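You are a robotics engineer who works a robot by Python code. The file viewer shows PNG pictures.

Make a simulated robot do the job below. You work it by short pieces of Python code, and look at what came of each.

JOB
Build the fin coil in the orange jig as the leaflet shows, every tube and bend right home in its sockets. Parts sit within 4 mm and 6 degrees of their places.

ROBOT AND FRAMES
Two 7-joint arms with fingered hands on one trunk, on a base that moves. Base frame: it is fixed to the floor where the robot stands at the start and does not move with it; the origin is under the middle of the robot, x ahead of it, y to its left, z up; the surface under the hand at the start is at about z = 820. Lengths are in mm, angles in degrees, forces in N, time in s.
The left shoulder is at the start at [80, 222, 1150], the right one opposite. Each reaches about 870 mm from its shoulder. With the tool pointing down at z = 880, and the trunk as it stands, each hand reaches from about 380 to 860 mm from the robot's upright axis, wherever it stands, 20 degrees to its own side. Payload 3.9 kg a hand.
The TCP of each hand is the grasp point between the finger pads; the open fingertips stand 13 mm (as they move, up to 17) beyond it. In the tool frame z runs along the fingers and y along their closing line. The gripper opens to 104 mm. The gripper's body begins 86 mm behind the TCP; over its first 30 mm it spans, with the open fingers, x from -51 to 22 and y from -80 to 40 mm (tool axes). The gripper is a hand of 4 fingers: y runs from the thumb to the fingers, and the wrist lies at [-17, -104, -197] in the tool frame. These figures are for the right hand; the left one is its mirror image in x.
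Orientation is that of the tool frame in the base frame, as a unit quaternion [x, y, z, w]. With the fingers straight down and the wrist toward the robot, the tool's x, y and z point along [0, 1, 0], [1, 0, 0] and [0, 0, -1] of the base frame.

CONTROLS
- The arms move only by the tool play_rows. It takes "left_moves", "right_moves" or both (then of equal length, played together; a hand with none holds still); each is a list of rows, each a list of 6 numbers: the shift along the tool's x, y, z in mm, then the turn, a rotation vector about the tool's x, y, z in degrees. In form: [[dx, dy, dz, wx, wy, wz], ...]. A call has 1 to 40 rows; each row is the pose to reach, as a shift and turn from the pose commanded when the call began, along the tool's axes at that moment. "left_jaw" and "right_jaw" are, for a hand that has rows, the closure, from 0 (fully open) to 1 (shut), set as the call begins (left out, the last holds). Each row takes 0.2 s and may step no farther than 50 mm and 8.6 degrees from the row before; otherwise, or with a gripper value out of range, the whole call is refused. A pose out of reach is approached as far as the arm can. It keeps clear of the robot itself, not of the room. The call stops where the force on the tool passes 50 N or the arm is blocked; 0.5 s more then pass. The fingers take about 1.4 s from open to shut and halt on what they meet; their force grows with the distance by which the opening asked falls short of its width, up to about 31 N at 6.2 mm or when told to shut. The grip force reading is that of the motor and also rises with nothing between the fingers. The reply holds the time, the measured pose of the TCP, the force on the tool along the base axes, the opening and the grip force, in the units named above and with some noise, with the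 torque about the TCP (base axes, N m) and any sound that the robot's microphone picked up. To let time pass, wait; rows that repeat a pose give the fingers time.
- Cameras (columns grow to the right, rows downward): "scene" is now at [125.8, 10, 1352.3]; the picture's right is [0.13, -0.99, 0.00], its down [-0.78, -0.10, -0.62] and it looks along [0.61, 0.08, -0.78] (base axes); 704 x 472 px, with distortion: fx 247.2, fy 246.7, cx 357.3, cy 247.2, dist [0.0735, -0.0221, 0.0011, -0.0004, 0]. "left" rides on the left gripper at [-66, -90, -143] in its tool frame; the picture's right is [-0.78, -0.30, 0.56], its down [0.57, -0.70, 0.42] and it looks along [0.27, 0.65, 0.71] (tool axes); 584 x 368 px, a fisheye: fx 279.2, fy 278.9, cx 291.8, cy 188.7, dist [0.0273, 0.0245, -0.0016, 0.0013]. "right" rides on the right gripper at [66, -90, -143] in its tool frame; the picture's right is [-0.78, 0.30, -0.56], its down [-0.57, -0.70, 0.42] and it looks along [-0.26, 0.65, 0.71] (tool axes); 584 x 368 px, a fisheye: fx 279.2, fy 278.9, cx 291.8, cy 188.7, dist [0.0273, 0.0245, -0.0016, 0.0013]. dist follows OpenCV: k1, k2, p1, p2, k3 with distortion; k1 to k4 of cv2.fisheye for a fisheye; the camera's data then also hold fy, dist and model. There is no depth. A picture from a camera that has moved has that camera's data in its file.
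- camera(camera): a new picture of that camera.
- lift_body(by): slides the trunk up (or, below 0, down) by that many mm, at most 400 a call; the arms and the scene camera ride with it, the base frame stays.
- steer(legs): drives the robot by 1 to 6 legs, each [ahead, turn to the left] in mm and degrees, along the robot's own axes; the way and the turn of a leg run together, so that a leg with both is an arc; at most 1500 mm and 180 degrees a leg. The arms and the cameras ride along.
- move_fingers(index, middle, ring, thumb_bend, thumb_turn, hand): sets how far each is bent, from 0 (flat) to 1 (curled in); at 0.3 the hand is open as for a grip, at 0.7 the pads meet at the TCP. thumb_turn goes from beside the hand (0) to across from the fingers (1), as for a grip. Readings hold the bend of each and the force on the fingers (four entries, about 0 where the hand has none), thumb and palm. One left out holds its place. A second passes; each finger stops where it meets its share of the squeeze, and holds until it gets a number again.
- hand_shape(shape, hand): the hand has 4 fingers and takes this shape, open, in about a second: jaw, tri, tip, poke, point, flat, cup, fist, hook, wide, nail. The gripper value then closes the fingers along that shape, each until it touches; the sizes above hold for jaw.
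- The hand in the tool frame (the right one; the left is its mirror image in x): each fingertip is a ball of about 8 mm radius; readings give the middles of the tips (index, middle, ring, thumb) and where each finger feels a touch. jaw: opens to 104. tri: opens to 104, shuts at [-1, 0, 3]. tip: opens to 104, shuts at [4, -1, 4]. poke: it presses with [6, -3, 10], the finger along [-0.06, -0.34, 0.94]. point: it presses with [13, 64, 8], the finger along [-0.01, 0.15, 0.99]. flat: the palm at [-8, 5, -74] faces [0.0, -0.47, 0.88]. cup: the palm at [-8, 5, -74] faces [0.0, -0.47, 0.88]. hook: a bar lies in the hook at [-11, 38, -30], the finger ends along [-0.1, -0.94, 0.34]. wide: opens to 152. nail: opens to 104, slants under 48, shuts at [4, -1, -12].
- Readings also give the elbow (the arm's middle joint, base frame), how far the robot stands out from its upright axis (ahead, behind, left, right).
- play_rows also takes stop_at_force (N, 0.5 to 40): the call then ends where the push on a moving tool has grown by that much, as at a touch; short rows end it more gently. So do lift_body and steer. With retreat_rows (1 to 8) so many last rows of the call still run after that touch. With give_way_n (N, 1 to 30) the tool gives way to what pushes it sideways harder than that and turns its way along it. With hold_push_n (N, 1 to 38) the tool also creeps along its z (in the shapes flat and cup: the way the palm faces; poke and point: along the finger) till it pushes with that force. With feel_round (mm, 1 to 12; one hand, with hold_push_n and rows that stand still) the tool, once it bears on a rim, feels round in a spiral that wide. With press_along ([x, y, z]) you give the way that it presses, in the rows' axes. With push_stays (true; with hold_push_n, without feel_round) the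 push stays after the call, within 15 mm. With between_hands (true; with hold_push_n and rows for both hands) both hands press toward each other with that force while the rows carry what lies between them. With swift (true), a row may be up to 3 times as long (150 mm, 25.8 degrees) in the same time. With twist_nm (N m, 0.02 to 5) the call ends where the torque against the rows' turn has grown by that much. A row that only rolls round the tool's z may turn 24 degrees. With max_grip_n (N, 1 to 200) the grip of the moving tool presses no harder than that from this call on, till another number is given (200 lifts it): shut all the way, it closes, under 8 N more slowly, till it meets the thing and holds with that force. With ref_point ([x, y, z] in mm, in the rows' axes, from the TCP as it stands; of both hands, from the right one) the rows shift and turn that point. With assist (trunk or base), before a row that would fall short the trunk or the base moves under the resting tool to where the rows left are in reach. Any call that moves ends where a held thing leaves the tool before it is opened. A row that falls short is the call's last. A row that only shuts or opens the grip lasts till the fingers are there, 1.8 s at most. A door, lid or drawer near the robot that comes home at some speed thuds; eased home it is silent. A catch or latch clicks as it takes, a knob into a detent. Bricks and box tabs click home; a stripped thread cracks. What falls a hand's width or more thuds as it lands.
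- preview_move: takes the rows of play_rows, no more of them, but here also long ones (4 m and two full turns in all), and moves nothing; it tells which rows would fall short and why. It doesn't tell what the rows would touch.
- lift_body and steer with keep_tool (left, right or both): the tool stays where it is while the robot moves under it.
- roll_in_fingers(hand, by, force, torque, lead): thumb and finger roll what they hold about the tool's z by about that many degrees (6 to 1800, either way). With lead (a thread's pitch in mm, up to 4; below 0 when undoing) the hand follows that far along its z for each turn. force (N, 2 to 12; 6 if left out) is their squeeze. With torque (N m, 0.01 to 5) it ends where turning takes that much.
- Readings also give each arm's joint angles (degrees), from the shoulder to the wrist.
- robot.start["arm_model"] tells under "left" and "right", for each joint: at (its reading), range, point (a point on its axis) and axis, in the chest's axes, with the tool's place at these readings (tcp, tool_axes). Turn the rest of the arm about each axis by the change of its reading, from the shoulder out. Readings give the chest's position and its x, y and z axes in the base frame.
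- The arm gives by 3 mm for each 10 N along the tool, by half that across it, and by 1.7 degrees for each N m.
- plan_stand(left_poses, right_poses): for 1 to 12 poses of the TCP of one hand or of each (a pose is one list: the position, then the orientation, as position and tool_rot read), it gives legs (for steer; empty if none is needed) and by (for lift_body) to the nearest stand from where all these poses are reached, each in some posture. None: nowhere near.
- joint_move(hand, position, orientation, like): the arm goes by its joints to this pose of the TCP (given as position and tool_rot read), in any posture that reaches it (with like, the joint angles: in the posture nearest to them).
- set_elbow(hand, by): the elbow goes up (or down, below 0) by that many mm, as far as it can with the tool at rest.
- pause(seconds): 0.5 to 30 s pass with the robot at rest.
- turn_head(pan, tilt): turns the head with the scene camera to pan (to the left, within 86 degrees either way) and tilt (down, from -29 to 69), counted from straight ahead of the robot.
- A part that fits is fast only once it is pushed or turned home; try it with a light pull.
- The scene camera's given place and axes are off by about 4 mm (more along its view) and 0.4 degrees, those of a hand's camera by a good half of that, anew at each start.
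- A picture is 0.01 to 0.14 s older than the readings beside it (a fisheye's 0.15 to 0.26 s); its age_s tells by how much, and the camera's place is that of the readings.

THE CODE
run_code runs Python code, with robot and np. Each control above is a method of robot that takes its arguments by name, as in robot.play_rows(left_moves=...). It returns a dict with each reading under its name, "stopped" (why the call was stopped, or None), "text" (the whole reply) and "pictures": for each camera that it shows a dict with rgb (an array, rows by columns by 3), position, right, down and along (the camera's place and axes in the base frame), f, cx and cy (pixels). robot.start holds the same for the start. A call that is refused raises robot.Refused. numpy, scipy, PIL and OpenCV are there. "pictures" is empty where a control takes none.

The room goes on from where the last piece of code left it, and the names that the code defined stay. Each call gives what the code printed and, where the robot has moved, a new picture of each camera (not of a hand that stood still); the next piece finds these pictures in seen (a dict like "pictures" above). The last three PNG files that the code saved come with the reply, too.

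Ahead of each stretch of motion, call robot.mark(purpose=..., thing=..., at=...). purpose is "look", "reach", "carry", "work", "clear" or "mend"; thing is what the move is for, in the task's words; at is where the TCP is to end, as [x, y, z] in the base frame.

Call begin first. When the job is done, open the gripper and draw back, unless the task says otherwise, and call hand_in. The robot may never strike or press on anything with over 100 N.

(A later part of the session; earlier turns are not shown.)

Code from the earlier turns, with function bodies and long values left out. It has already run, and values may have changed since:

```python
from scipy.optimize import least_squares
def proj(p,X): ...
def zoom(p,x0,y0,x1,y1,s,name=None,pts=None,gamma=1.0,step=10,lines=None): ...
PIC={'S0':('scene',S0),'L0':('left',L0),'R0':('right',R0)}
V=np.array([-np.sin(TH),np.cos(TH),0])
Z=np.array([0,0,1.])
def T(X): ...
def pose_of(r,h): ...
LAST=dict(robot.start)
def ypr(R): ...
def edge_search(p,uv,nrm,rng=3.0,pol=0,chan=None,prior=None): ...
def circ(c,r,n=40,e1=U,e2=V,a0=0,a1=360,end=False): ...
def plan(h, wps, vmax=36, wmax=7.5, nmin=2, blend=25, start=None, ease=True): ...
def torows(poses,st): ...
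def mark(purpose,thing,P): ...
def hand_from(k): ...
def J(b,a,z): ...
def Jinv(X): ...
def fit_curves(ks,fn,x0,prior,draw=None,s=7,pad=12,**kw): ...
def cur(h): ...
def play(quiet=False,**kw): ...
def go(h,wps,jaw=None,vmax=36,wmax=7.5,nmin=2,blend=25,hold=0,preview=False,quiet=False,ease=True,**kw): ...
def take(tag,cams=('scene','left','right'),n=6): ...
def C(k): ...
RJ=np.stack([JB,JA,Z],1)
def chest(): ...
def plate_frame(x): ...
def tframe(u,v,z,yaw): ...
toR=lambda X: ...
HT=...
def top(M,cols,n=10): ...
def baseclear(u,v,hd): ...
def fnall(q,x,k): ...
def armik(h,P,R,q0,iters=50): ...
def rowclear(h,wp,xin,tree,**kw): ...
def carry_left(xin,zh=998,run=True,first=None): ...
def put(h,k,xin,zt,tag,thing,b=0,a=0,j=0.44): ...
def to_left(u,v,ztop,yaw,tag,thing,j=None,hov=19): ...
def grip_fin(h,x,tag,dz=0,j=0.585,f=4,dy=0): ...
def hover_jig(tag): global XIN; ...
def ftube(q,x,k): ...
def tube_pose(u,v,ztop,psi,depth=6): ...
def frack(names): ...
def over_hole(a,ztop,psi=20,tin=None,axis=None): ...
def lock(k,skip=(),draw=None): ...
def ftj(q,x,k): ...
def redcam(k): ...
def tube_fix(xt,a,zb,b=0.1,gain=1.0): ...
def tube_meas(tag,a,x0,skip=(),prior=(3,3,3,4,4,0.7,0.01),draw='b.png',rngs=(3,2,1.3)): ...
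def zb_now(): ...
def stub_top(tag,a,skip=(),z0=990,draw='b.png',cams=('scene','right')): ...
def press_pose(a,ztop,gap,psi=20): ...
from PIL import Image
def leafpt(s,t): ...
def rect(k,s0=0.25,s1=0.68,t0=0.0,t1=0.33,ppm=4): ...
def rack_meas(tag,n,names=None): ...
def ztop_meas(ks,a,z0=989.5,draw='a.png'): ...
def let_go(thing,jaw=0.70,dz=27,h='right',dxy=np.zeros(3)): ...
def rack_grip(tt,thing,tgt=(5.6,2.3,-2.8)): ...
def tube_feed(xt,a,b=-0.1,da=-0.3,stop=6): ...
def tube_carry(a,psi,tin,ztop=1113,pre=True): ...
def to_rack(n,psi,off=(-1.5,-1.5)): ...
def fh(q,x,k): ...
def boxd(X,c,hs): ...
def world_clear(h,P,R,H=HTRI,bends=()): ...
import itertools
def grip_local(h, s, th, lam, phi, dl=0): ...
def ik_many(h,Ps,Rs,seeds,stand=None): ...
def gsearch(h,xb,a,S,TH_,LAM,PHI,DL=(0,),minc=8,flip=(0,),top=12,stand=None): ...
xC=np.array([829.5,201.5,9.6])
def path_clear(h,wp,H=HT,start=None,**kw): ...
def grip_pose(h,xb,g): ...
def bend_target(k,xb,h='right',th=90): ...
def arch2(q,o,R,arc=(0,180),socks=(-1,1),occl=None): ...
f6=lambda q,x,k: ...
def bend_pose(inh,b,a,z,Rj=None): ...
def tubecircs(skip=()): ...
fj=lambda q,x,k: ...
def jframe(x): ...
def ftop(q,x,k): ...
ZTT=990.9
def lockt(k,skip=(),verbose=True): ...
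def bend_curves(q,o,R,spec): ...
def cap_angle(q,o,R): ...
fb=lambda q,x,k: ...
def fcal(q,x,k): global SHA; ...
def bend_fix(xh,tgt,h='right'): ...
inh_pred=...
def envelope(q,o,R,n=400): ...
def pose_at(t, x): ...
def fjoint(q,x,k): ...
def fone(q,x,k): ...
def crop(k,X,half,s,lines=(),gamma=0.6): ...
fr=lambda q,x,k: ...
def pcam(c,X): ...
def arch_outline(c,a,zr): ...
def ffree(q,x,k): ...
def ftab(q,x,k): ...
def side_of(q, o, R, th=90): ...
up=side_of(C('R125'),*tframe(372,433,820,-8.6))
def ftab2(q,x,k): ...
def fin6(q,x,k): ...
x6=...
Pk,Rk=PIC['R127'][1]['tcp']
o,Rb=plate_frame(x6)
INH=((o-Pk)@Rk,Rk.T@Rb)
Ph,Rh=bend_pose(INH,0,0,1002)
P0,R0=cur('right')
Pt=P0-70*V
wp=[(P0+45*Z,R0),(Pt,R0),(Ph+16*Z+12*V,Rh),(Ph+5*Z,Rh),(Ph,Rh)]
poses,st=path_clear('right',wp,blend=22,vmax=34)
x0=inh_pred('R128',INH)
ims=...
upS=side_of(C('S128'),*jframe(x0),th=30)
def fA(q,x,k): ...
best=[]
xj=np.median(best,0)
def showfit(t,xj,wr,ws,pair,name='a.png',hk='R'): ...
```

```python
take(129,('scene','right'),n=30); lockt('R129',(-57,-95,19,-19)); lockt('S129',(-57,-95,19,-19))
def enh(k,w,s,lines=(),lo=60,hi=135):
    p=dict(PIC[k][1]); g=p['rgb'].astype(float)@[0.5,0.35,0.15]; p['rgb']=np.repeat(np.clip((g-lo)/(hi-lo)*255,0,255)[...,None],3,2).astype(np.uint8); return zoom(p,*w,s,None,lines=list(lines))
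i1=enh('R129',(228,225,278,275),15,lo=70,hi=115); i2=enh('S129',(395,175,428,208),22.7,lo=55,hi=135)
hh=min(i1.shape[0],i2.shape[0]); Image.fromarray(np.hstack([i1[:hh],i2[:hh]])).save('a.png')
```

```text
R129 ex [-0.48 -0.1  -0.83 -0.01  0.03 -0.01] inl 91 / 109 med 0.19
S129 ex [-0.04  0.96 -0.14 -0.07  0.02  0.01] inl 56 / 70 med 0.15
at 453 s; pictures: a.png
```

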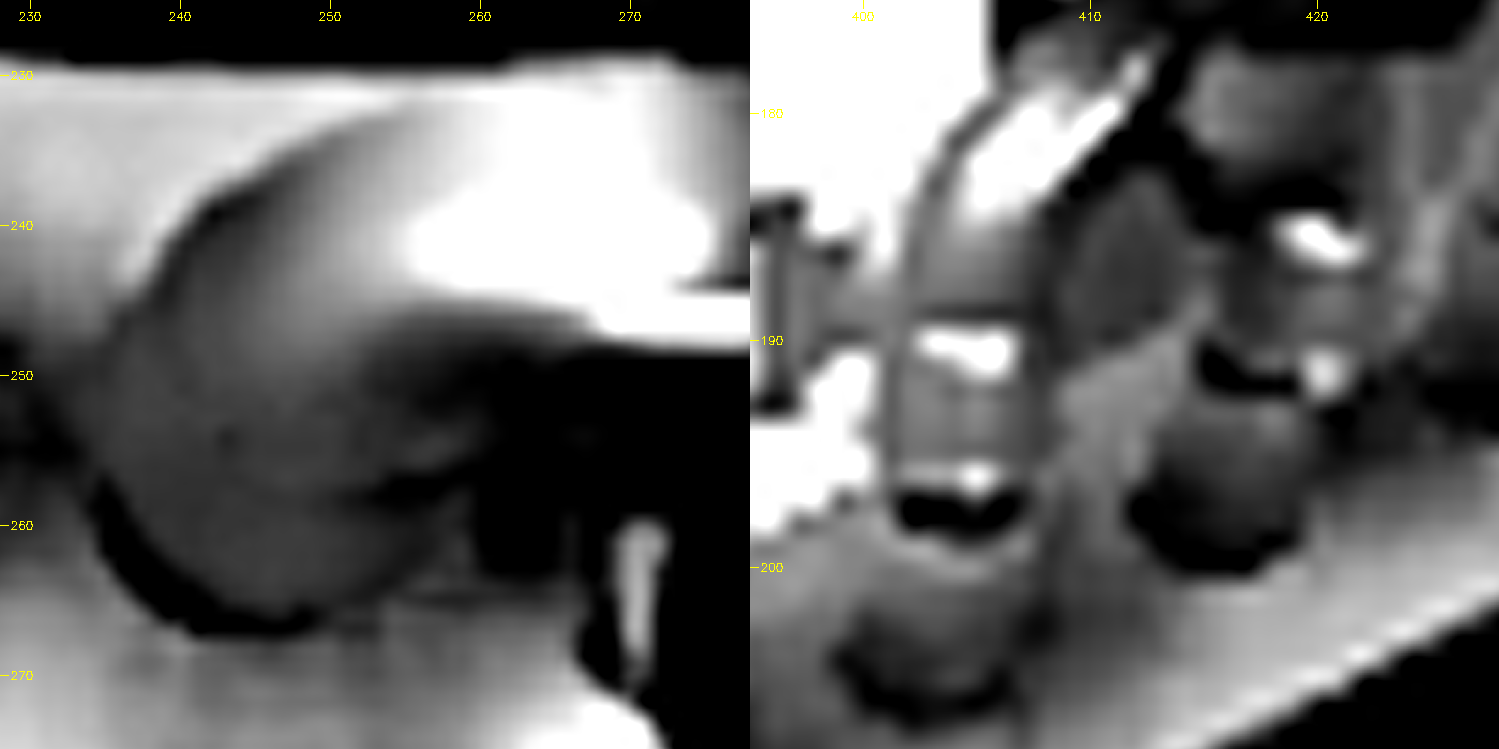

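```python
def pt2curve(P,Cv):
    A=Cv[:-1];B=Cv[1:];d=B-A; out=[]
    for p in np.atleast_2d(P):
        t=np.clip(((p-A)*d).sum(1)/(d*d).sum(1),0,1); Q=A+t[:,None]*d; j=np.linalg.norm(Q-p,axis=1).argmin(); n=np.array([d[j,1],-d[j,0]])/np.linalg.norm(d[j]); out.append((p-Q[j])@n)
    return np.array(out)
def edges_on(k,cs,rng):
    q=C(k); out=[]
    for c in cs:
        uv=proj(q,c); tg=np.gradient(uv,axis=0); n=np.stack([tg[:,1],-tg[:,0]],1); n/=np.linalg.norm(n,axis=1)[:,None]; t,st,ok=edge_search(q,uv,n,rng); out.append((uv+t[:,None]*n)[ok&(st>5)])
    return out
def ringc(q,o,R,g,z,r): return proj(q,circ(o+g*19*R[:,1]+z*R[:,2],r,73,R[:,0],R[:,1],0,360,True))
def blob(k,c,w=2):
    g=PIC[k][1]['rgb'].astype(float)[...,1:].mean(2); x0,y0=int(round(c[0])),int(round(c[1])); s=g[y0-w:y0+w+1,x0-w-1:x0+w+2]; s=np.clip(s-np.percentile(s,60),0,None); yy,xx=np.mgrid[y0-w:y0+w+1,x0-w-1:x0+w+2]; return np.array([(s*xx).sum(),(s*yy).sum()])/s.sum()
hl=[blob('S129',c) for c in ((404.6,190.2),(420.2,185.6))]; print(hl)
qR,qS=C('R129'),C('S129'); kr=redcam('R129')
rimR=np.array([(233.7,252),(235.5,257),(239,262),(244,264.7),(249,264.7),(254,263),(235.3,246.5)]); stepR=np.array([(239,247),(241,253),(246,257.5),(252,258),(258,256)])
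rimS={1:np.array([(404.5,196.7),(402,196.2),(407,196)]),-1:np.array([(415.2,188.5),(417,190.7),(420.5,192.4),(423,191)])}
x=np.array([-2,2.5,999,-8,5,4.,12.5]); x00=x.copy()
for it in range(3):
    o,R=jframe(x); EU=edges_on(kr,bend_curves(qR,o,R,[('arch',up,30,135)]),1.8)[0]; ES=edges_on('S129',bend_curves(qS,o,R,[('arch',upS,5,45),('arch',1-upS,0,35),('sock',1,0,2,11),('sock',1,1,2,11)]),1.3)
    def f(x):
        o,R=jframe(x); e=[pt2curve(rimR,ringc(qR,o,R,1,0,9.8))/0.4,pt2curve(stepR,ringc(qR,o,R,1,x[6],8.9))/0.7,pt2curve(EU,proj(qR,bend_curves(qR,o,R,[('arch',up,10,150)])[0]))/0.35]
        e+=[pt2curve(rimS[g],ringc(qS,o,R,g,0,9.8))/0.4 for g in (1,-1)]
        cs=bend_curves(qS,o,R,[('arch',upS,-10,60),('arch',1-upS,-10,50),('sock',1,0,-3,15),('sock',1,1,-3,15)]); e+=[pt2curve(E,proj(qS,c))/0.6 for E,c in zip(ES,cs) if len(E)]
        hp=[]
        for g in (1,-1):
            c=o+g*19*R[:,1]+12.5*R[:,2]; v=qS['position']-c; v-=R[:,2]*(v@R[:,2]); hp.append(proj(qS,c+8.9*v/np.linalg.norm(v))[0])
        e.append(((hp[1]-hp[0])-(hl[1]-hl[0]))/0.25); e.append((x-x00)/[3,3,3,6,6,6,1.0]); return np.concatenate(e)
    so=least_squares(f,x,loss='soft_l1'); x=so.x
    print(x.round(2),np.sqrt(np.diag(np.linalg.inv(so.jac.T@so.jac))).round(2),round(so.cost,1),len(so.fun))
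xj=x[:6]; Pv,Rv=hand_from('R129'); o,Rb=jframe(xj); print('arch top in tool',((o+33.6*Rb[:,2]-Pv)@Rv).round(1))
showfit(129,xj,(220,218,320,275),(385,168,440,208),0)
```

```text
[array([404.53, 190.41]), array([420.19, 185.7 ])]
[  -3.93    2.84 1000.88  -11.09    8.26    0.16   13.63] [0.28 0.2  0.01 0.62 0.59 0.72 0.94] 9.7 51
[  -3.99    2.84 1000.78  -11.29    8.52    0.2    13.48] [0.32 0.22 0.74 0.63 0.59 0.79 0.9 ] 14.6 54
[  -3.99    2.84 1000.79  -11.27    8.49    0.2    13.5 ] [0.32 0.22 0.74 0.63 0.59 0.79 0.91] 14.3 54
arch top in tool [1.6 1.3 4.6]
at 453 s; pictures: a.png
```

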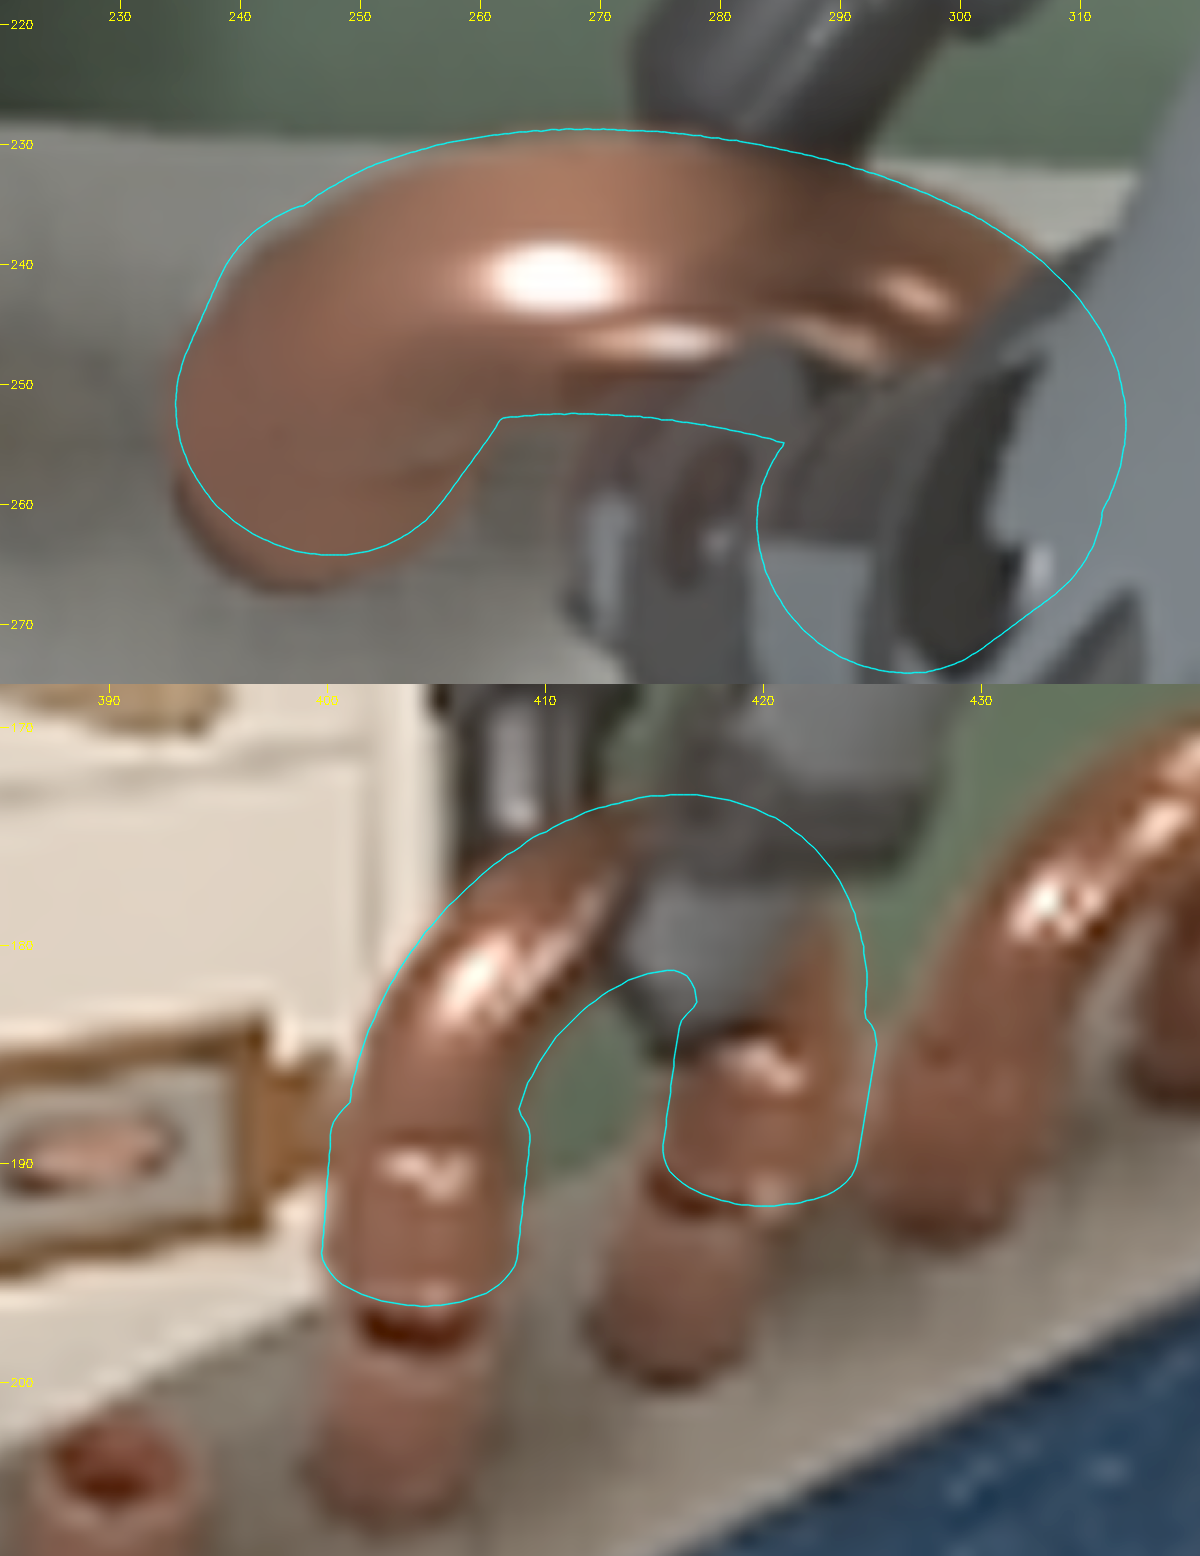

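```python
Pf,Rf=bend_fix(xj,[0.1,0,994.8,0,0,0]); print(T(Pf),ypr(Rf))
wp=[(Pf+2.5*Z,Rf),(Pf,Rf)]
poses,st=plan('right',wp+[(Pf-18*Z,Rf)],vmax=6,wmax=5); tx=robot.preview_move(right_moves=torows(poses,st))['text']; print(tx.split('\n')[0])
INH=((o-Pv)@Rv,Rv.T@Rb)
if 'every row' in tx:
    mark('carry','second top bend',Pf-17*Z); r=go('right',wp,vmax=6,wmax=5,blend=2,hold=2)
    take(130,('scene','right'),n=24); lockt('R130',(-57,-95,19,-19)); lockt('S130',(-57,-95,19,-19))
    x0=inh_pred('R130',INH); print('pred',x0.round(2))
    showfit(130,x0,(220,218,320,275),(385,168,440,208),0)
    i1=enh('R130',(228,225,278,275),15,lo=70,hi=115); i2=enh('S130',(395,177,428,210),22.7,lo=55,hi=135)
    hh=min(i1.shape[0],i2.shape[0]); Image.fromarray(np.hstack([i1[:hh],i2[:hh]])).save('b.png')
```

```text
[ 332.33   82.96 1032.29] [-14.73  15.07   3.32]
every row is in reach
t 454.2 stopped None
right T [ 332.4   83.7 1033. ] ypr [-14.8  15.2   3. ] F(T) [ 0.1 -0.5 -0.2] M [0.   0.03 0.01] w 12.0 grip 13.4 tip
   tips [[8.5, 10.7, 4.0], [-11.2, -1.8, -57.3], [-30.2, -4.8, -64.0], [1.4, -15.1, 2.4]] ff [12.2, 0.0, 0.0, 0.1, 12.2, 0.0] bend [0.68, 1.0, 1.0, 0.65, 1.0]
   q [89.9, 40.4, -71.5, 98.6, 90.8, -55.3, 36.0] elbow [-126.   43. 1202.]
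    ['left_mean force: [-0.29, -0.17, -0.04]', 'right_mean force: [0.16, -0.08, -0.37]', 'right_touch: [[6.5, 6.0, 4.2], -, -, [1.9, -8.7, 3.1]]', "right joints allow a turn about the tool's z of: [120.0, -80.0]"]
R130 ex [-0.83  0.04 -0.23 -0.03 -0.05 -0.02] inl 109 / 120 med 0.12
S130 ex [-0.16  1.06 -0.32 -0.08  0.04  0.02] inl 58 / 72 med 0.18
pred [  0.16   0.66 994.69  -0.23  -0.47   0.17]
at 454 s; pictures: scene, right, a.png, b.png
```

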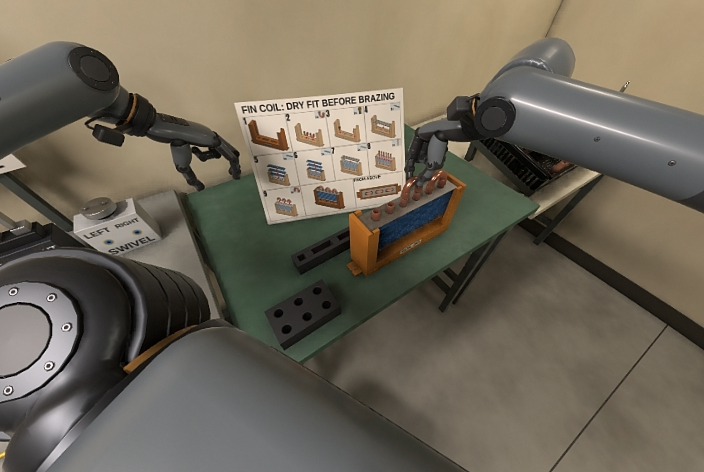

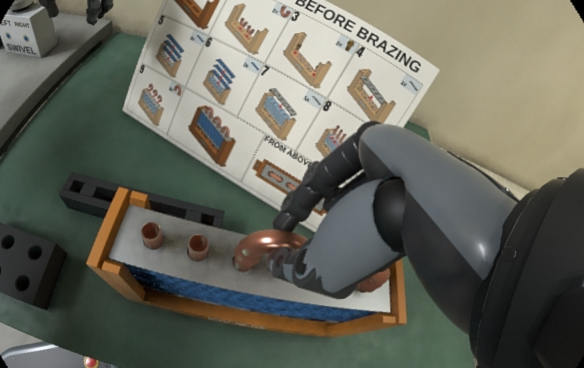

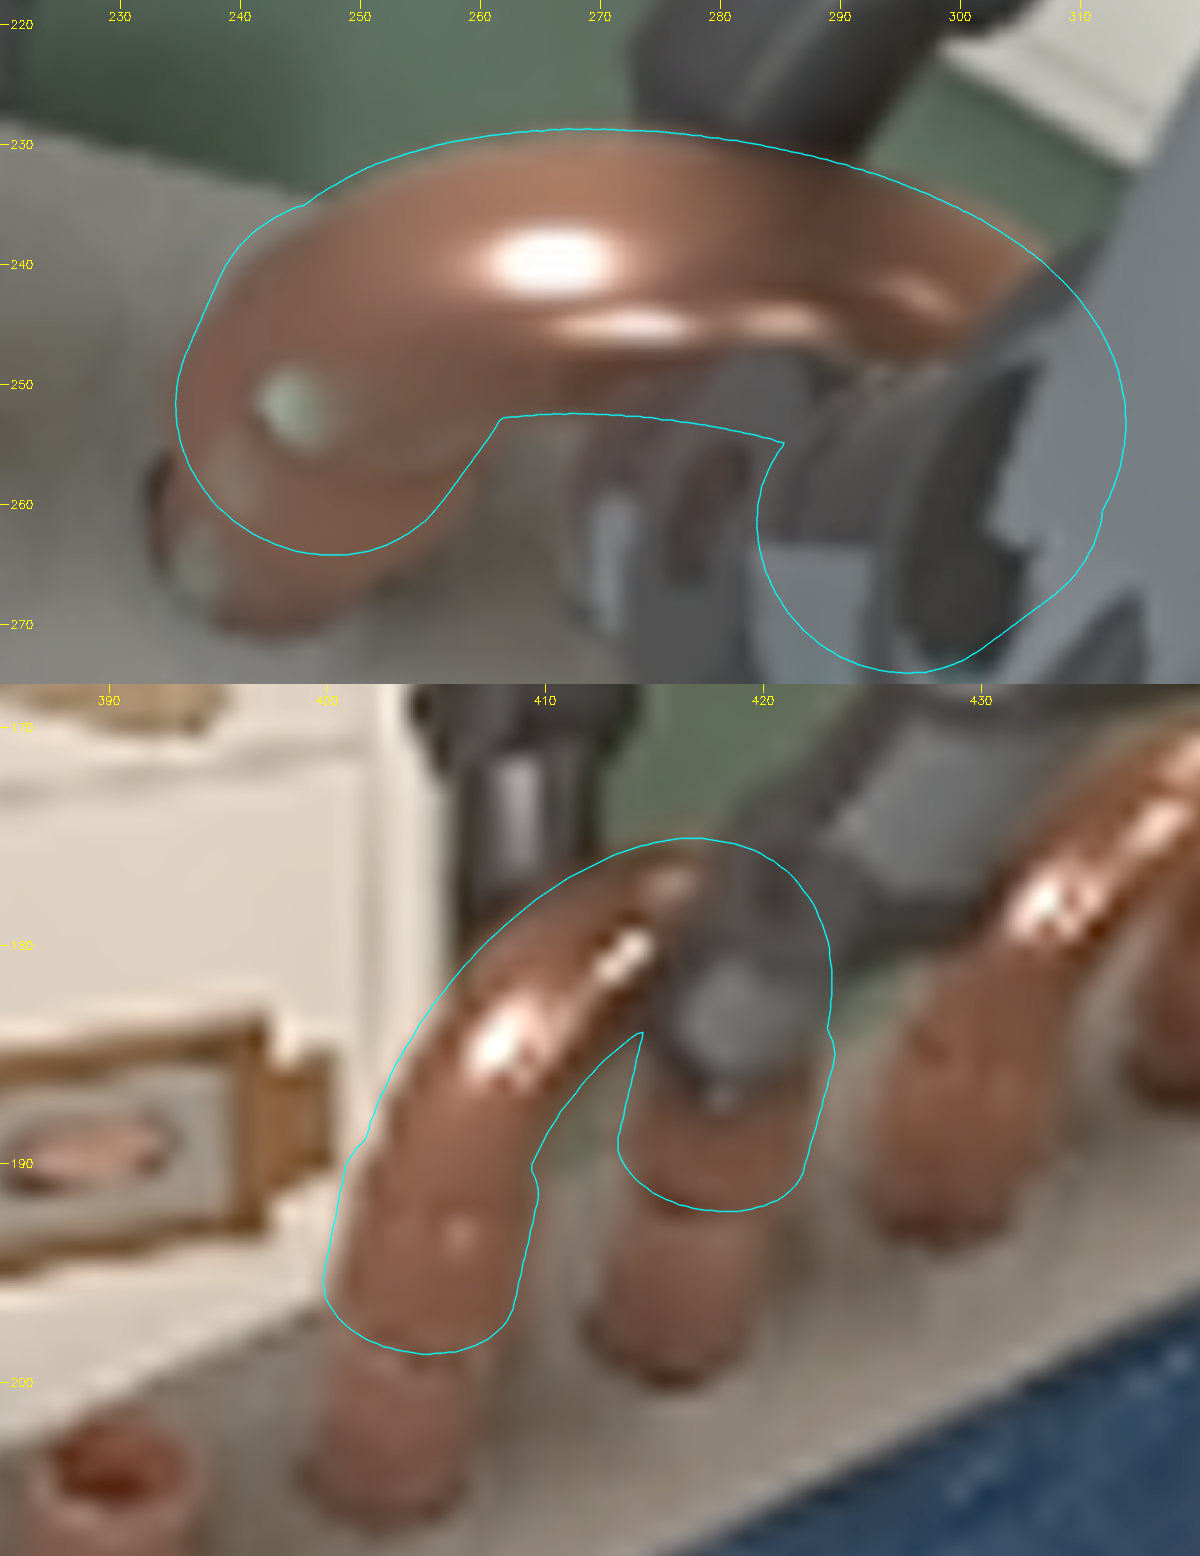

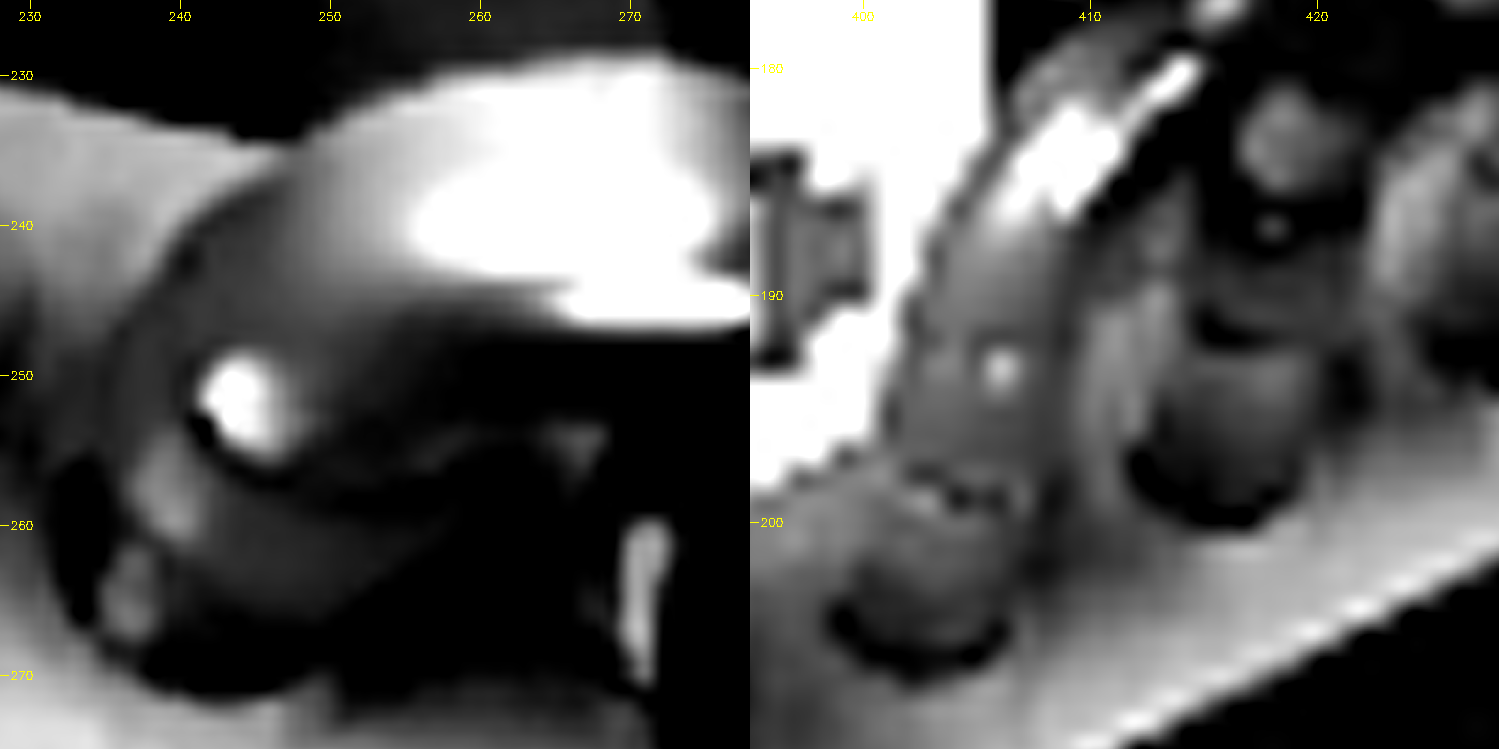

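```python
xh2=np.array([0.05,0.45,994.7,-0.3,-0.3,0.15])
Pf,Rf=bend_fix(xh2,[0.1,0,994.7,0,0,0])
zs=[993,991.3,989.5,987.5,985,982.5,980.5,979,977.7,976.5,975.5]
mark('carry','second top bend',Pf-17*Z)
r=play(right_moves=torows([(Pf+(z-994.7)*Z,Rf) for z in zs],cur('right')),stop_at_force=4)
print('rim z est',994.7+(pose_of(r,'right')[0]-Pf)[2])
take(131,('scene','right'),n=16); lockt('R131',(-57,-95,19,-19)); lockt('S131',(-57,-95,19,-19))
x0=inh_pred('R131',INH); print('pred',x0.round(2)); showfit(131,x0,(220,218,320,275),(385,172,450,212),0)
```

```text
t 457.2 stopped stopped in row 11 (right hand): the force on the tool changed by as much as was asked; the commanded pose now lies on the row's line, as far along as the tool got
right T [ 332.4   82.4 1016.5] ypr [-14.6  14.7   3.9] F(T) [-0.2  0.3  1.9] M [0.01 0.01 0.03] w 11.9 grip 12.8 tip
   tips [[8.5, 10.7, 4.0], [-11.2, -1.8, -57.3], [-30.2, -4.8, -64.0], [-0.7, -15.4, 2.2]] ff [11.8, 0.0, 0.1, 0.0, 11.7, 0.0] bend [0.68, 1.0, 1.0, 0.65, 1.0]
   q [88.7, 39.6, -72.4, 98.3, 89.7, -54.8, 35.4] elbow [-127.   43. 1197.]
    ['right_touch: [[5.9, 6.1, 4.1], -, -, [2.2, -9.2, 2.5]]', "right joints allow a turn about the tool's z of: [120.0, -80.0]", "stopped in row 11 (right hand): the force on the tool changed by as much as was asked; the commanded pose now lies on the row's line, as far along as the tool got"]
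rim z est 978.6422353870375
R131 ex [-1.16 -0.24  0.21 -0.02 -0.07  0.08] inl 97 / 113 med 0.13
S131 ex [-0.11  1.03 -0.27 -0.08  0.04  0.02] inl 59 / 71 med 0.17
pred [ -0.24   0.09 977.63   0.2    0.5   -0.02]
at 457 s; pictures: scene, right, a.png
```

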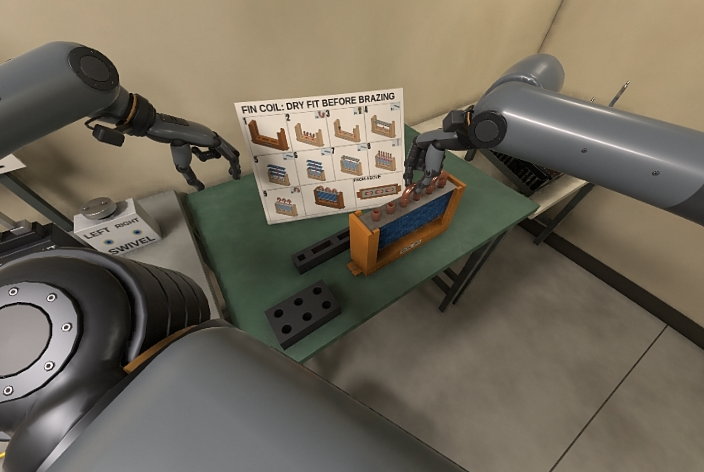

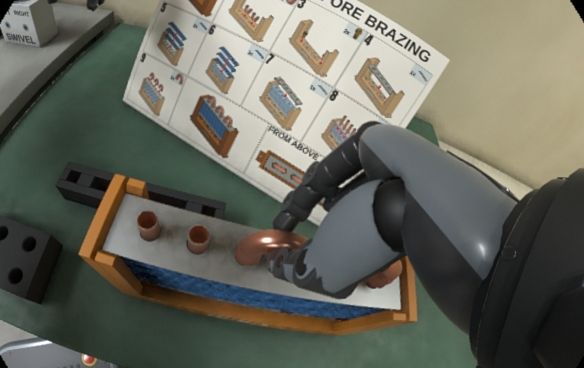

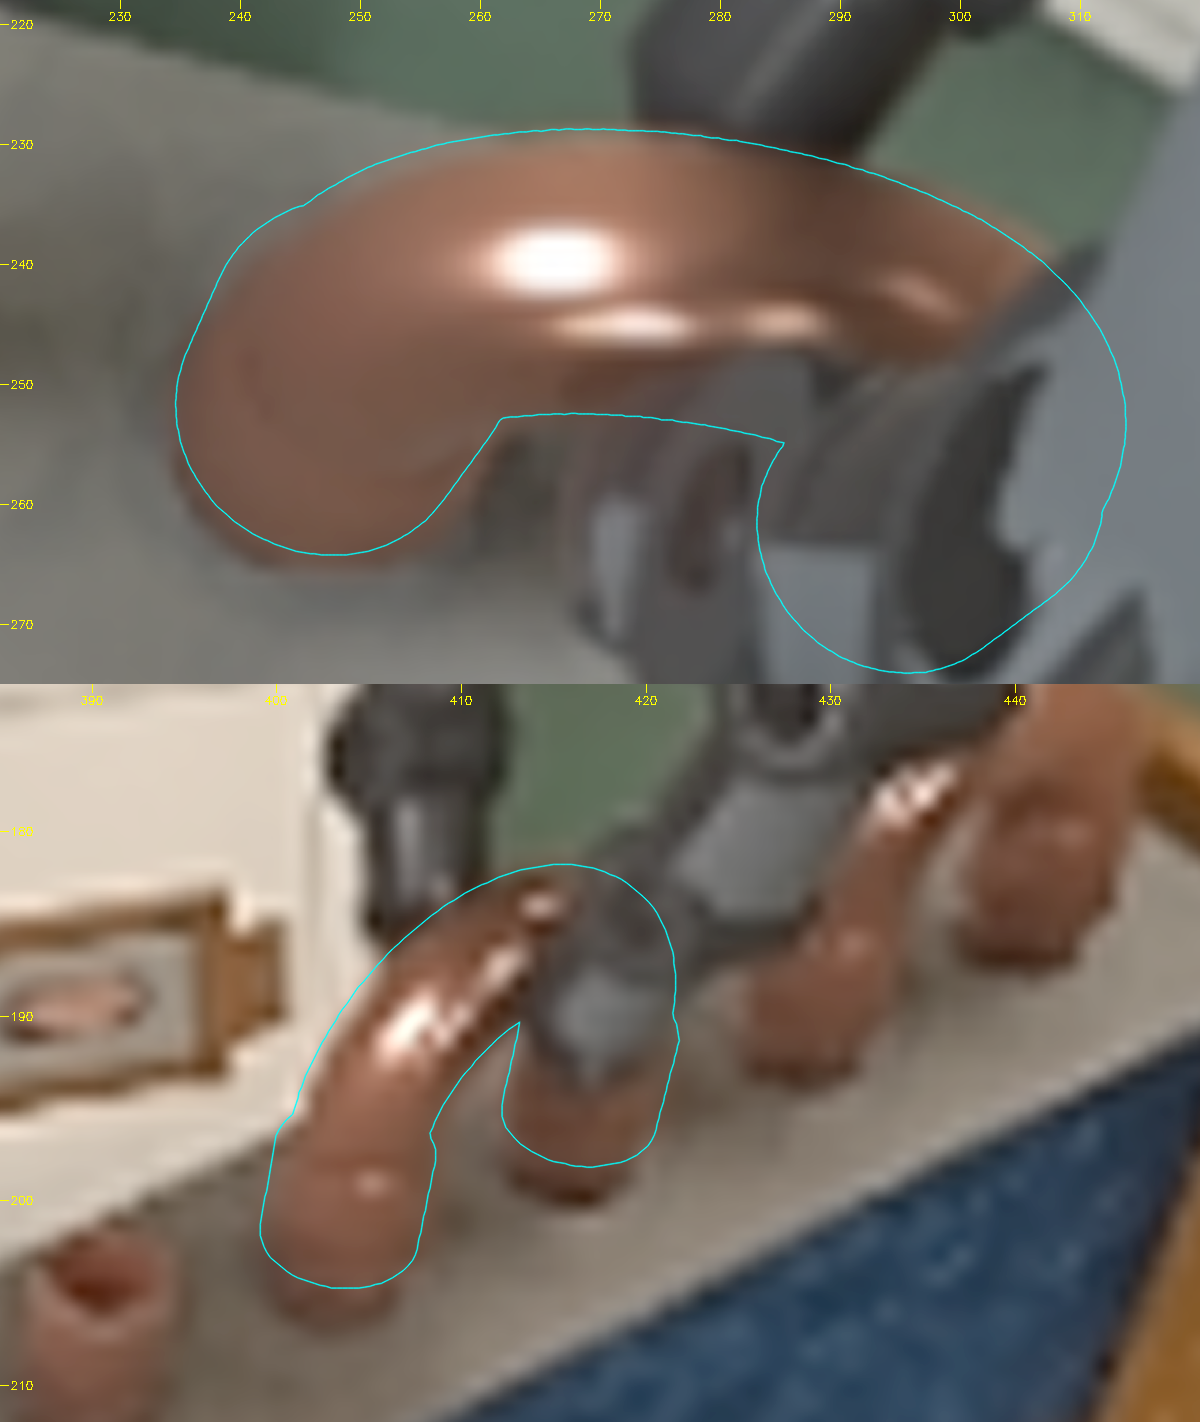

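```python
c0,Rc0=chest(); print(T(c0),LAST['left_joint angles'])
cand=[]
oC,RC=tframe(xC[0],xC[1],820,xC[2])
for g in itertools.product((-1,),(90,75,60,45,30),range(0,51,10),range(-48,-15,8),(-8,0,8)):
    p,R=grip_local('left',*g); c=world_clear('left',oC+RC@p,RC@R,HT); cm=min(v for k,v in c.items() if k!='table')
    if cm>=13 and c['table']>4: cand.append((g,p,R,cm,c))
m1,q1,e1=ik_many('left',[oC+RC@g[1] for g in cand],[RC@g[2] for g in cand],[LAST['left_joint angles'],[55,66,-54,39,114,-56,-120]])
print(len(cand),(m1>15).sum())
seeds=[[100,140,-100,120,110,-60,-60],[60,100,-60,110,130,-70,-90],[20,80,-20,110,140,-80,-100]]
fw=Rc0[:,0]*[1,1,0]
for dz,back in ((0,0),(120,0),(240,0),(-120,0),(0,120),(0,240),(120,120)):
    m2,q2,e2=ik_many('left',[J(0,76,990)+RJ@g[1] for g in cand],[RJ@g[2] for g in cand],seeds,(c0+dz*Z-back*fw,Rc0))
    sc=np.minimum(np.minimum(m1,m2),np.array([g[3] for g in cand])+3); print('dz',dz,'back',back)
    for i in np.argsort(-sc)[:4]: print('   ',cand[i][0],round(cand[i][3]),round(m1[i]),round(m2[i]),ypr(RC@cand[i][2]).round(),q1[i].round(),q2[i].round(),'elb',T(e2[i][3]).round())
```

```text
[ -39.32  507.11 1151.1 ] [107.3, 144.5, -106.9, 122.7, 114.0, -61.0, -29.3]
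137 70
dz 0 back 0
    (-1, 60, 40, -32, 8) 17 27 12 [-145.   44.   13.] [  47.   59.  -19.   29.  102.  -64. -135.] [ -4. 130.   1. 132. -58.  12. 110.] elb [ 402.  622. 1337.]
    (-1, 60, 40, -40, -8) 17 30 11 [-170.   48.   34.] [  35.   62.  -14.   47.   98.  -58. -142.] [-10. 128.  13. 133. -79.  19. 116.] elb [ 410.  619. 1328.]
    (-1, 45, 40, -32, -8) 17 28 10 [-155.   48.   18.] [  44.   57.   -8.   30.   96.  -67. -144.] [ -1. 124.  -2. 134. -64.  14. 104.] elb [ 416.  637. 1312.]
    (-1, 45, 40, -32, 0) 17 26 10 [-144.   46.   10.] [  46.   58.  -12.   28.  100.  -65. -138.] [ -0. 126.  -3. 134. -63.  12. 112.] elb [ 411.  635. 1320.]
dz 120 back 0
    (-1, 30, 50, -32, 8) 19 24 9 [-123.   50.  -10.] [  42.   55.    6.   26.   99.  -66. -138.] [  68.  100. -109.  135.  -57.  -21.   77.] elb [ 470.  615. 1335.]
    (-1, 30, 50, -32, 0) 18 29 9 [-133.   54.   -1.] [  38.   55.    7.   32.   98.  -65. -143.] [  68.   99. -110.  135.  -55.  -21.   67.] elb [ 470.  613. 1334.]
    (-1, 45, 50, -32, -8) 17 12 8 [-161.   57.   20.] [  46.   54.    9.   22.   89.  -71. -160.] [  71.  100. -112.  136.  -50.  -15.   48.] elb [ 470.  613. 1339.]
    (-1, 30, 50, -32, -8) 18 24 8 [-146.   58.    9.] [  35.   53.   12.   36.   93.  -66. -148.] [  68.   99. -110.  136.  -54.  -21.   57.] elb [ 471.  612. 1333.]
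dz 240 back 0
    (-1, 30, 50, -40, -8) 20 35 23 [-145.   61.   15.] [  22.   56.    3.   56.  100.  -49. -137.] [  49.   78. -107.  121.  -55.  -42.   52.] elb [ 483.  552. 1358.]
    (-1, 30, 50, -40, 0) 20 42 23 [-131.   57.    4.] [  23.   60.   -2.   54.  106.  -47. -130.] [  50.   78. -107.  121.  -54.  -42.   59.] elb [ 484.  553. 1361.]
    (-1, 30, 50, -40, 8) 21 49 22 [-120.   52.   -4.] [  25.   61.   -6.   52.  109.  -46. -123.] [  51.   79. -107.  122.  -53.  -41.   67.] elb [ 484.  554. 1365.]
    (-1, 30, 50, -32, 8) 19 24 27 [-123.   50.  -10.] [  42.   55.    6.   26.   99.  -66. -138.] [  54.   82. -108.  117.  -71.  -31.   87.] elb [ 485.  558. 1383.]
dz -120 back 0
    (-1, 30, 20, -48, 8) 24 27 8 [-113.   26.    7.] [ 55.  61. -45.  29. 105. -55. -91.] [-16. 124.  47. 136. 106. -53.  -0.] elb [ 414.  622. 1202.]
    (-1, 30, 20, -40, -8) 21 37 7 [-131.   33.   15.] [  50.   65.  -43.   39.  106.  -54. -106.] [-18. 122.  49. 137. 106. -53. -17.] elb [ 418.  626. 1195.]
    (-1, 60, 30, -40, 8) 13 44 6 [-142.   38.   21.] [  47.   68.  -43.   46.  106.  -51. -111.] [-21. 123.  54. 138. 104. -53. -24.] elb [ 418.  621. 1196.]
    (-1, 30, 50, -40, 8) 21 49 6 [-120.   52.   -4.] [  25.   61.   -6.   52.  109.  -46. -123.] [ 40. 131. -22. 138. -70.  19. 141.] elb [ 372.  688. 1212.]
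dz 0 back 120
    (-1, 45, 20, -40, 0) 17 30 21 [-135.   31.   18.] [  55.   62.  -46.   32.  104.  -58. -108.] [ 62.  74. -52. 123.  71. -66. -22.] elb [ 428.  603. 1165.]
    (-1, 30, 20, -48, 8) 24 27 20 [-113.   26.    7.] [ 55.  61. -45.  29. 105. -55. -91.] [ 60.  75. -51. 124.  67. -64.  -1.] elb [ 429.  613. 1161.]
    (-1, 75, 30, -40, 0) 16 36 19 [-164.   37.   32.] [  50.   63.  -38.   38.  101.  -60. -132.] [ 60.  74. -50. 125.  72. -64. -47.] elb [ 428.  609. 1160.]
    (-1, 75, 30, -40, -8) 16 27 19 [-174.   37.   34.] [  53.   58.  -29.   29.   94.  -67. -145.] [ 59.  75. -48. 125.  76. -63. -58.] elb [ 429.  615. 1160.]
dz 0 back 240
    (-1, 30, 20, -48, 8) 24 27 50 [-113.   26.    7.] [ 55.  61. -45.  29. 105. -55. -91.] [ 73.  60. -62.  94.  72. -60. -15.] elb [ 351.  632. 1166.]
    (-1, 30, 40, -48, 8) 23 54 37 [-116.   45.    3.] [ 32.  73. -34.  60. 110. -32. -98.] [ 60.  63. -57. 107.  46. -51. -11.] elb [ 362.  670. 1128.]
    (-1, 30, 50, -48, 8) 22 54 34 [-118.   54.    1.] [  21.   69.  -20.   65.  110.  -28. -110.] [ 84.  73. -94. 110.  24. -32.  17.] elb [ 363.  682. 1213.]
    (-1, 30, 30, -40, 8) 22 27 44 [-119.   33.    1.] [  49.   61.  -30.   29.  108.  -58. -109.] [ 67.  65. -59. 100.  71. -49. -23.] elb [ 362.  663. 1156.]
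dz 120 back 120
    (-1, 30, 50, -40, 8) 21 49 24 [-120.   52.   -4.] [  25.   61.   -6.   52.  109.  -46. -123.] [  72.   83. -104.  120.  -25.  -26.   55.] elb [ 429.  637. 1308.]
    (-1, 30, 50, -40, 0) 20 42 24 [-131.   57.    4.] [  23.   60.   -2.   54.  106.  -47. -130.] [  72.   82. -105.  120.  -27.  -26.   49.] elb [ 429.  636. 1307.]
    (-1, 30, 20, -48, 8) 24 27 23 [-113.   26.    7.] [ 55.  61. -45.  29. 105. -55. -91.] [ 47.  69. -57. 121.  48. -55.   2.] elb [ 423.  618. 1221.]
    (-1, 30, 50, -40, -8) 20 35 24 [-145.   61.   15.] [  22.   56.    3.   56.  100.  -49. -137.] [  71.   82. -105.  120.  -29.  -27.   42.] elb [ 429.  635. 1306.]
at 457 s; pictures: none, as the robot has not moved
```

```python
lf=Rc0[:,1]*[1,1,0]; b0=c0*[1,1,0]
rear=np.array([b0-d*fw+s*lf for d in (245,330,430) for s in (-225,0,225)])
for k in PIC:
    q=C(k); uv=proj(q,rear); H_,Wd=q['rgb'].shape[:2]; ok=((rear-q['position'])@q['along']>0.25*np.linalg.norm(rear-q['position'],axis=1))&(uv[:,0]>0)&(uv[:,0]<Wd)&(uv[:,1]>0)&(uv[:,1]<H_)
    if ok.sum()>=3: print(k,int(ok.sum()),end='; ')
print()
res=[]
for k in PIC:
    q=C(k); X=oC+20*Z; uv=proj(q,X)[0]; H_,Wd=q['rgb'].shape[:2]; d=X-q['position']
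    if d@q['along']>0 and 5<uv[0]<Wd-5 and 5<uv[1]<H_-5 and T(q['position'])[1]>380: res.append((k,int(np.linalg.norm(d)),T(q['position']).round().tolist(),uv.round().tolist()))
print(sorted(res,key=lambda r:r[1])[:14])
```

```text
S0 6; S1 8; S2 8; S3 8; S4 8; S5 8; S6 8; S7 8; R7 3; S8 8; R9 4; S10 8; S12 8; S14 8; R14 5; S15 8; R15 5; S16 8; R16 5; S17 8; R17 5; S18 8; S19 8; S20 8; S21 8; S22 8; S24 3; S25 3; S26 3; S27 3; S30 3; S31 3; S32 3; S33 3; R33 6; R34 9; R35 9; R36 9; S37 3; R41 9; S41 3; R42 9; S42 3; R43 9; R44 9; R48 9; S48 3; R49 9; R51 9; S51 3; R52 9; R53 9; R58 9; S58 3; R59 9; S62 3; R81 4; R82 4; R94 5; R100 5; R104 6; R105 6; R108 5; R111 6; R128 3; R129 3; 
[('L74', 437, [548.0, 507.0, 978.0], [136.0, 197.0]), ('L70', 441, [548.0, 507.0, 991.0], [143.0, 200.0]), ('L73', 441, [548.0, 507.0, 990.0], [143.0, 197.0]), ('L66', 446, [548.0, 507.0, 1003.0], [151.0, 202.0]), ('L69', 447, [548.0, 507.0, 1008.0], [154.0, 203.0]), ('L64', 453, [549.0, 508.0, 1022.0], [161.0, 206.0]), ('L65', 453, [549.0, 507.0, 1022.0], [161.0, 206.0]), ('L78', 478, [564.0, 575.0, 979.0], [148.0, 157.0]), ('L77', 483, [564.0, 575.0, 995.0], [155.0, 162.0]), ('L81', 539, [513.0, 503.0, 1156.0], [217.0, 223.0]), ('L83', 539, [513.0, 503.0, 1156.0], [217.0, 223.0]), ('L92', 539, [513.0, 503.0, 1157.0], [215.0, 224.0]), ('L116', 539, [514.0, 503.0, 1157.0], [216.0, 224.0]), ('L0', 708, [328.0, 401.0, 1300.0], [462.0, 58.0])]
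at 457 s; pictures: none, as the robot has not moved
```

```python
def foot(back):
    c=b0-back*fw; pts=[c+a*fw+s*lf for a,s in ((245,225),(245,-225),(-245,-225),(-245,225),(245,225))]; return np.concatenate([np.linspace(pts[i],pts[i+1],12) for i in range(4)])
def vis(k,X):
    q=C(k); d=X-q['position']; return proj(q,X[d@q['along']>0.3*np.linalg.norm(d,axis=1)])
ims=[]
for k in ('S1','R42','R111','R35'):
    H_,Wd=PIC[k][1]['rgb'].shape[:2]; ims.append(zoom(PIC[k][1],0,0,Wd,H_,760/Wd,None,lines=[vis(k,foot(190))],step=1000)[:470,:756])
Image.fromarray(np.vstack([np.hstack(ims[:2]),np.hstack(ims[2:])])).save('a.png')
xC2,sd=fit_curves(['L74','L70','L64','L78'],ftab,xC,[4,4,6],rngs=(3,2,1.3)); print(xC2.round(1),sd.round(2))
zoom(PIC['L70'][1],60,90,260,260,6,'b.png',gamma=0.75,lines=envelope(C('L70'),*tframe(xC2[0],xC2[1],820,xC2[2])))
```

```text
[828.5 205.3   8. ] [0.8  1.03 1.41]
at 457 s; pictures: a.png, b.png
```

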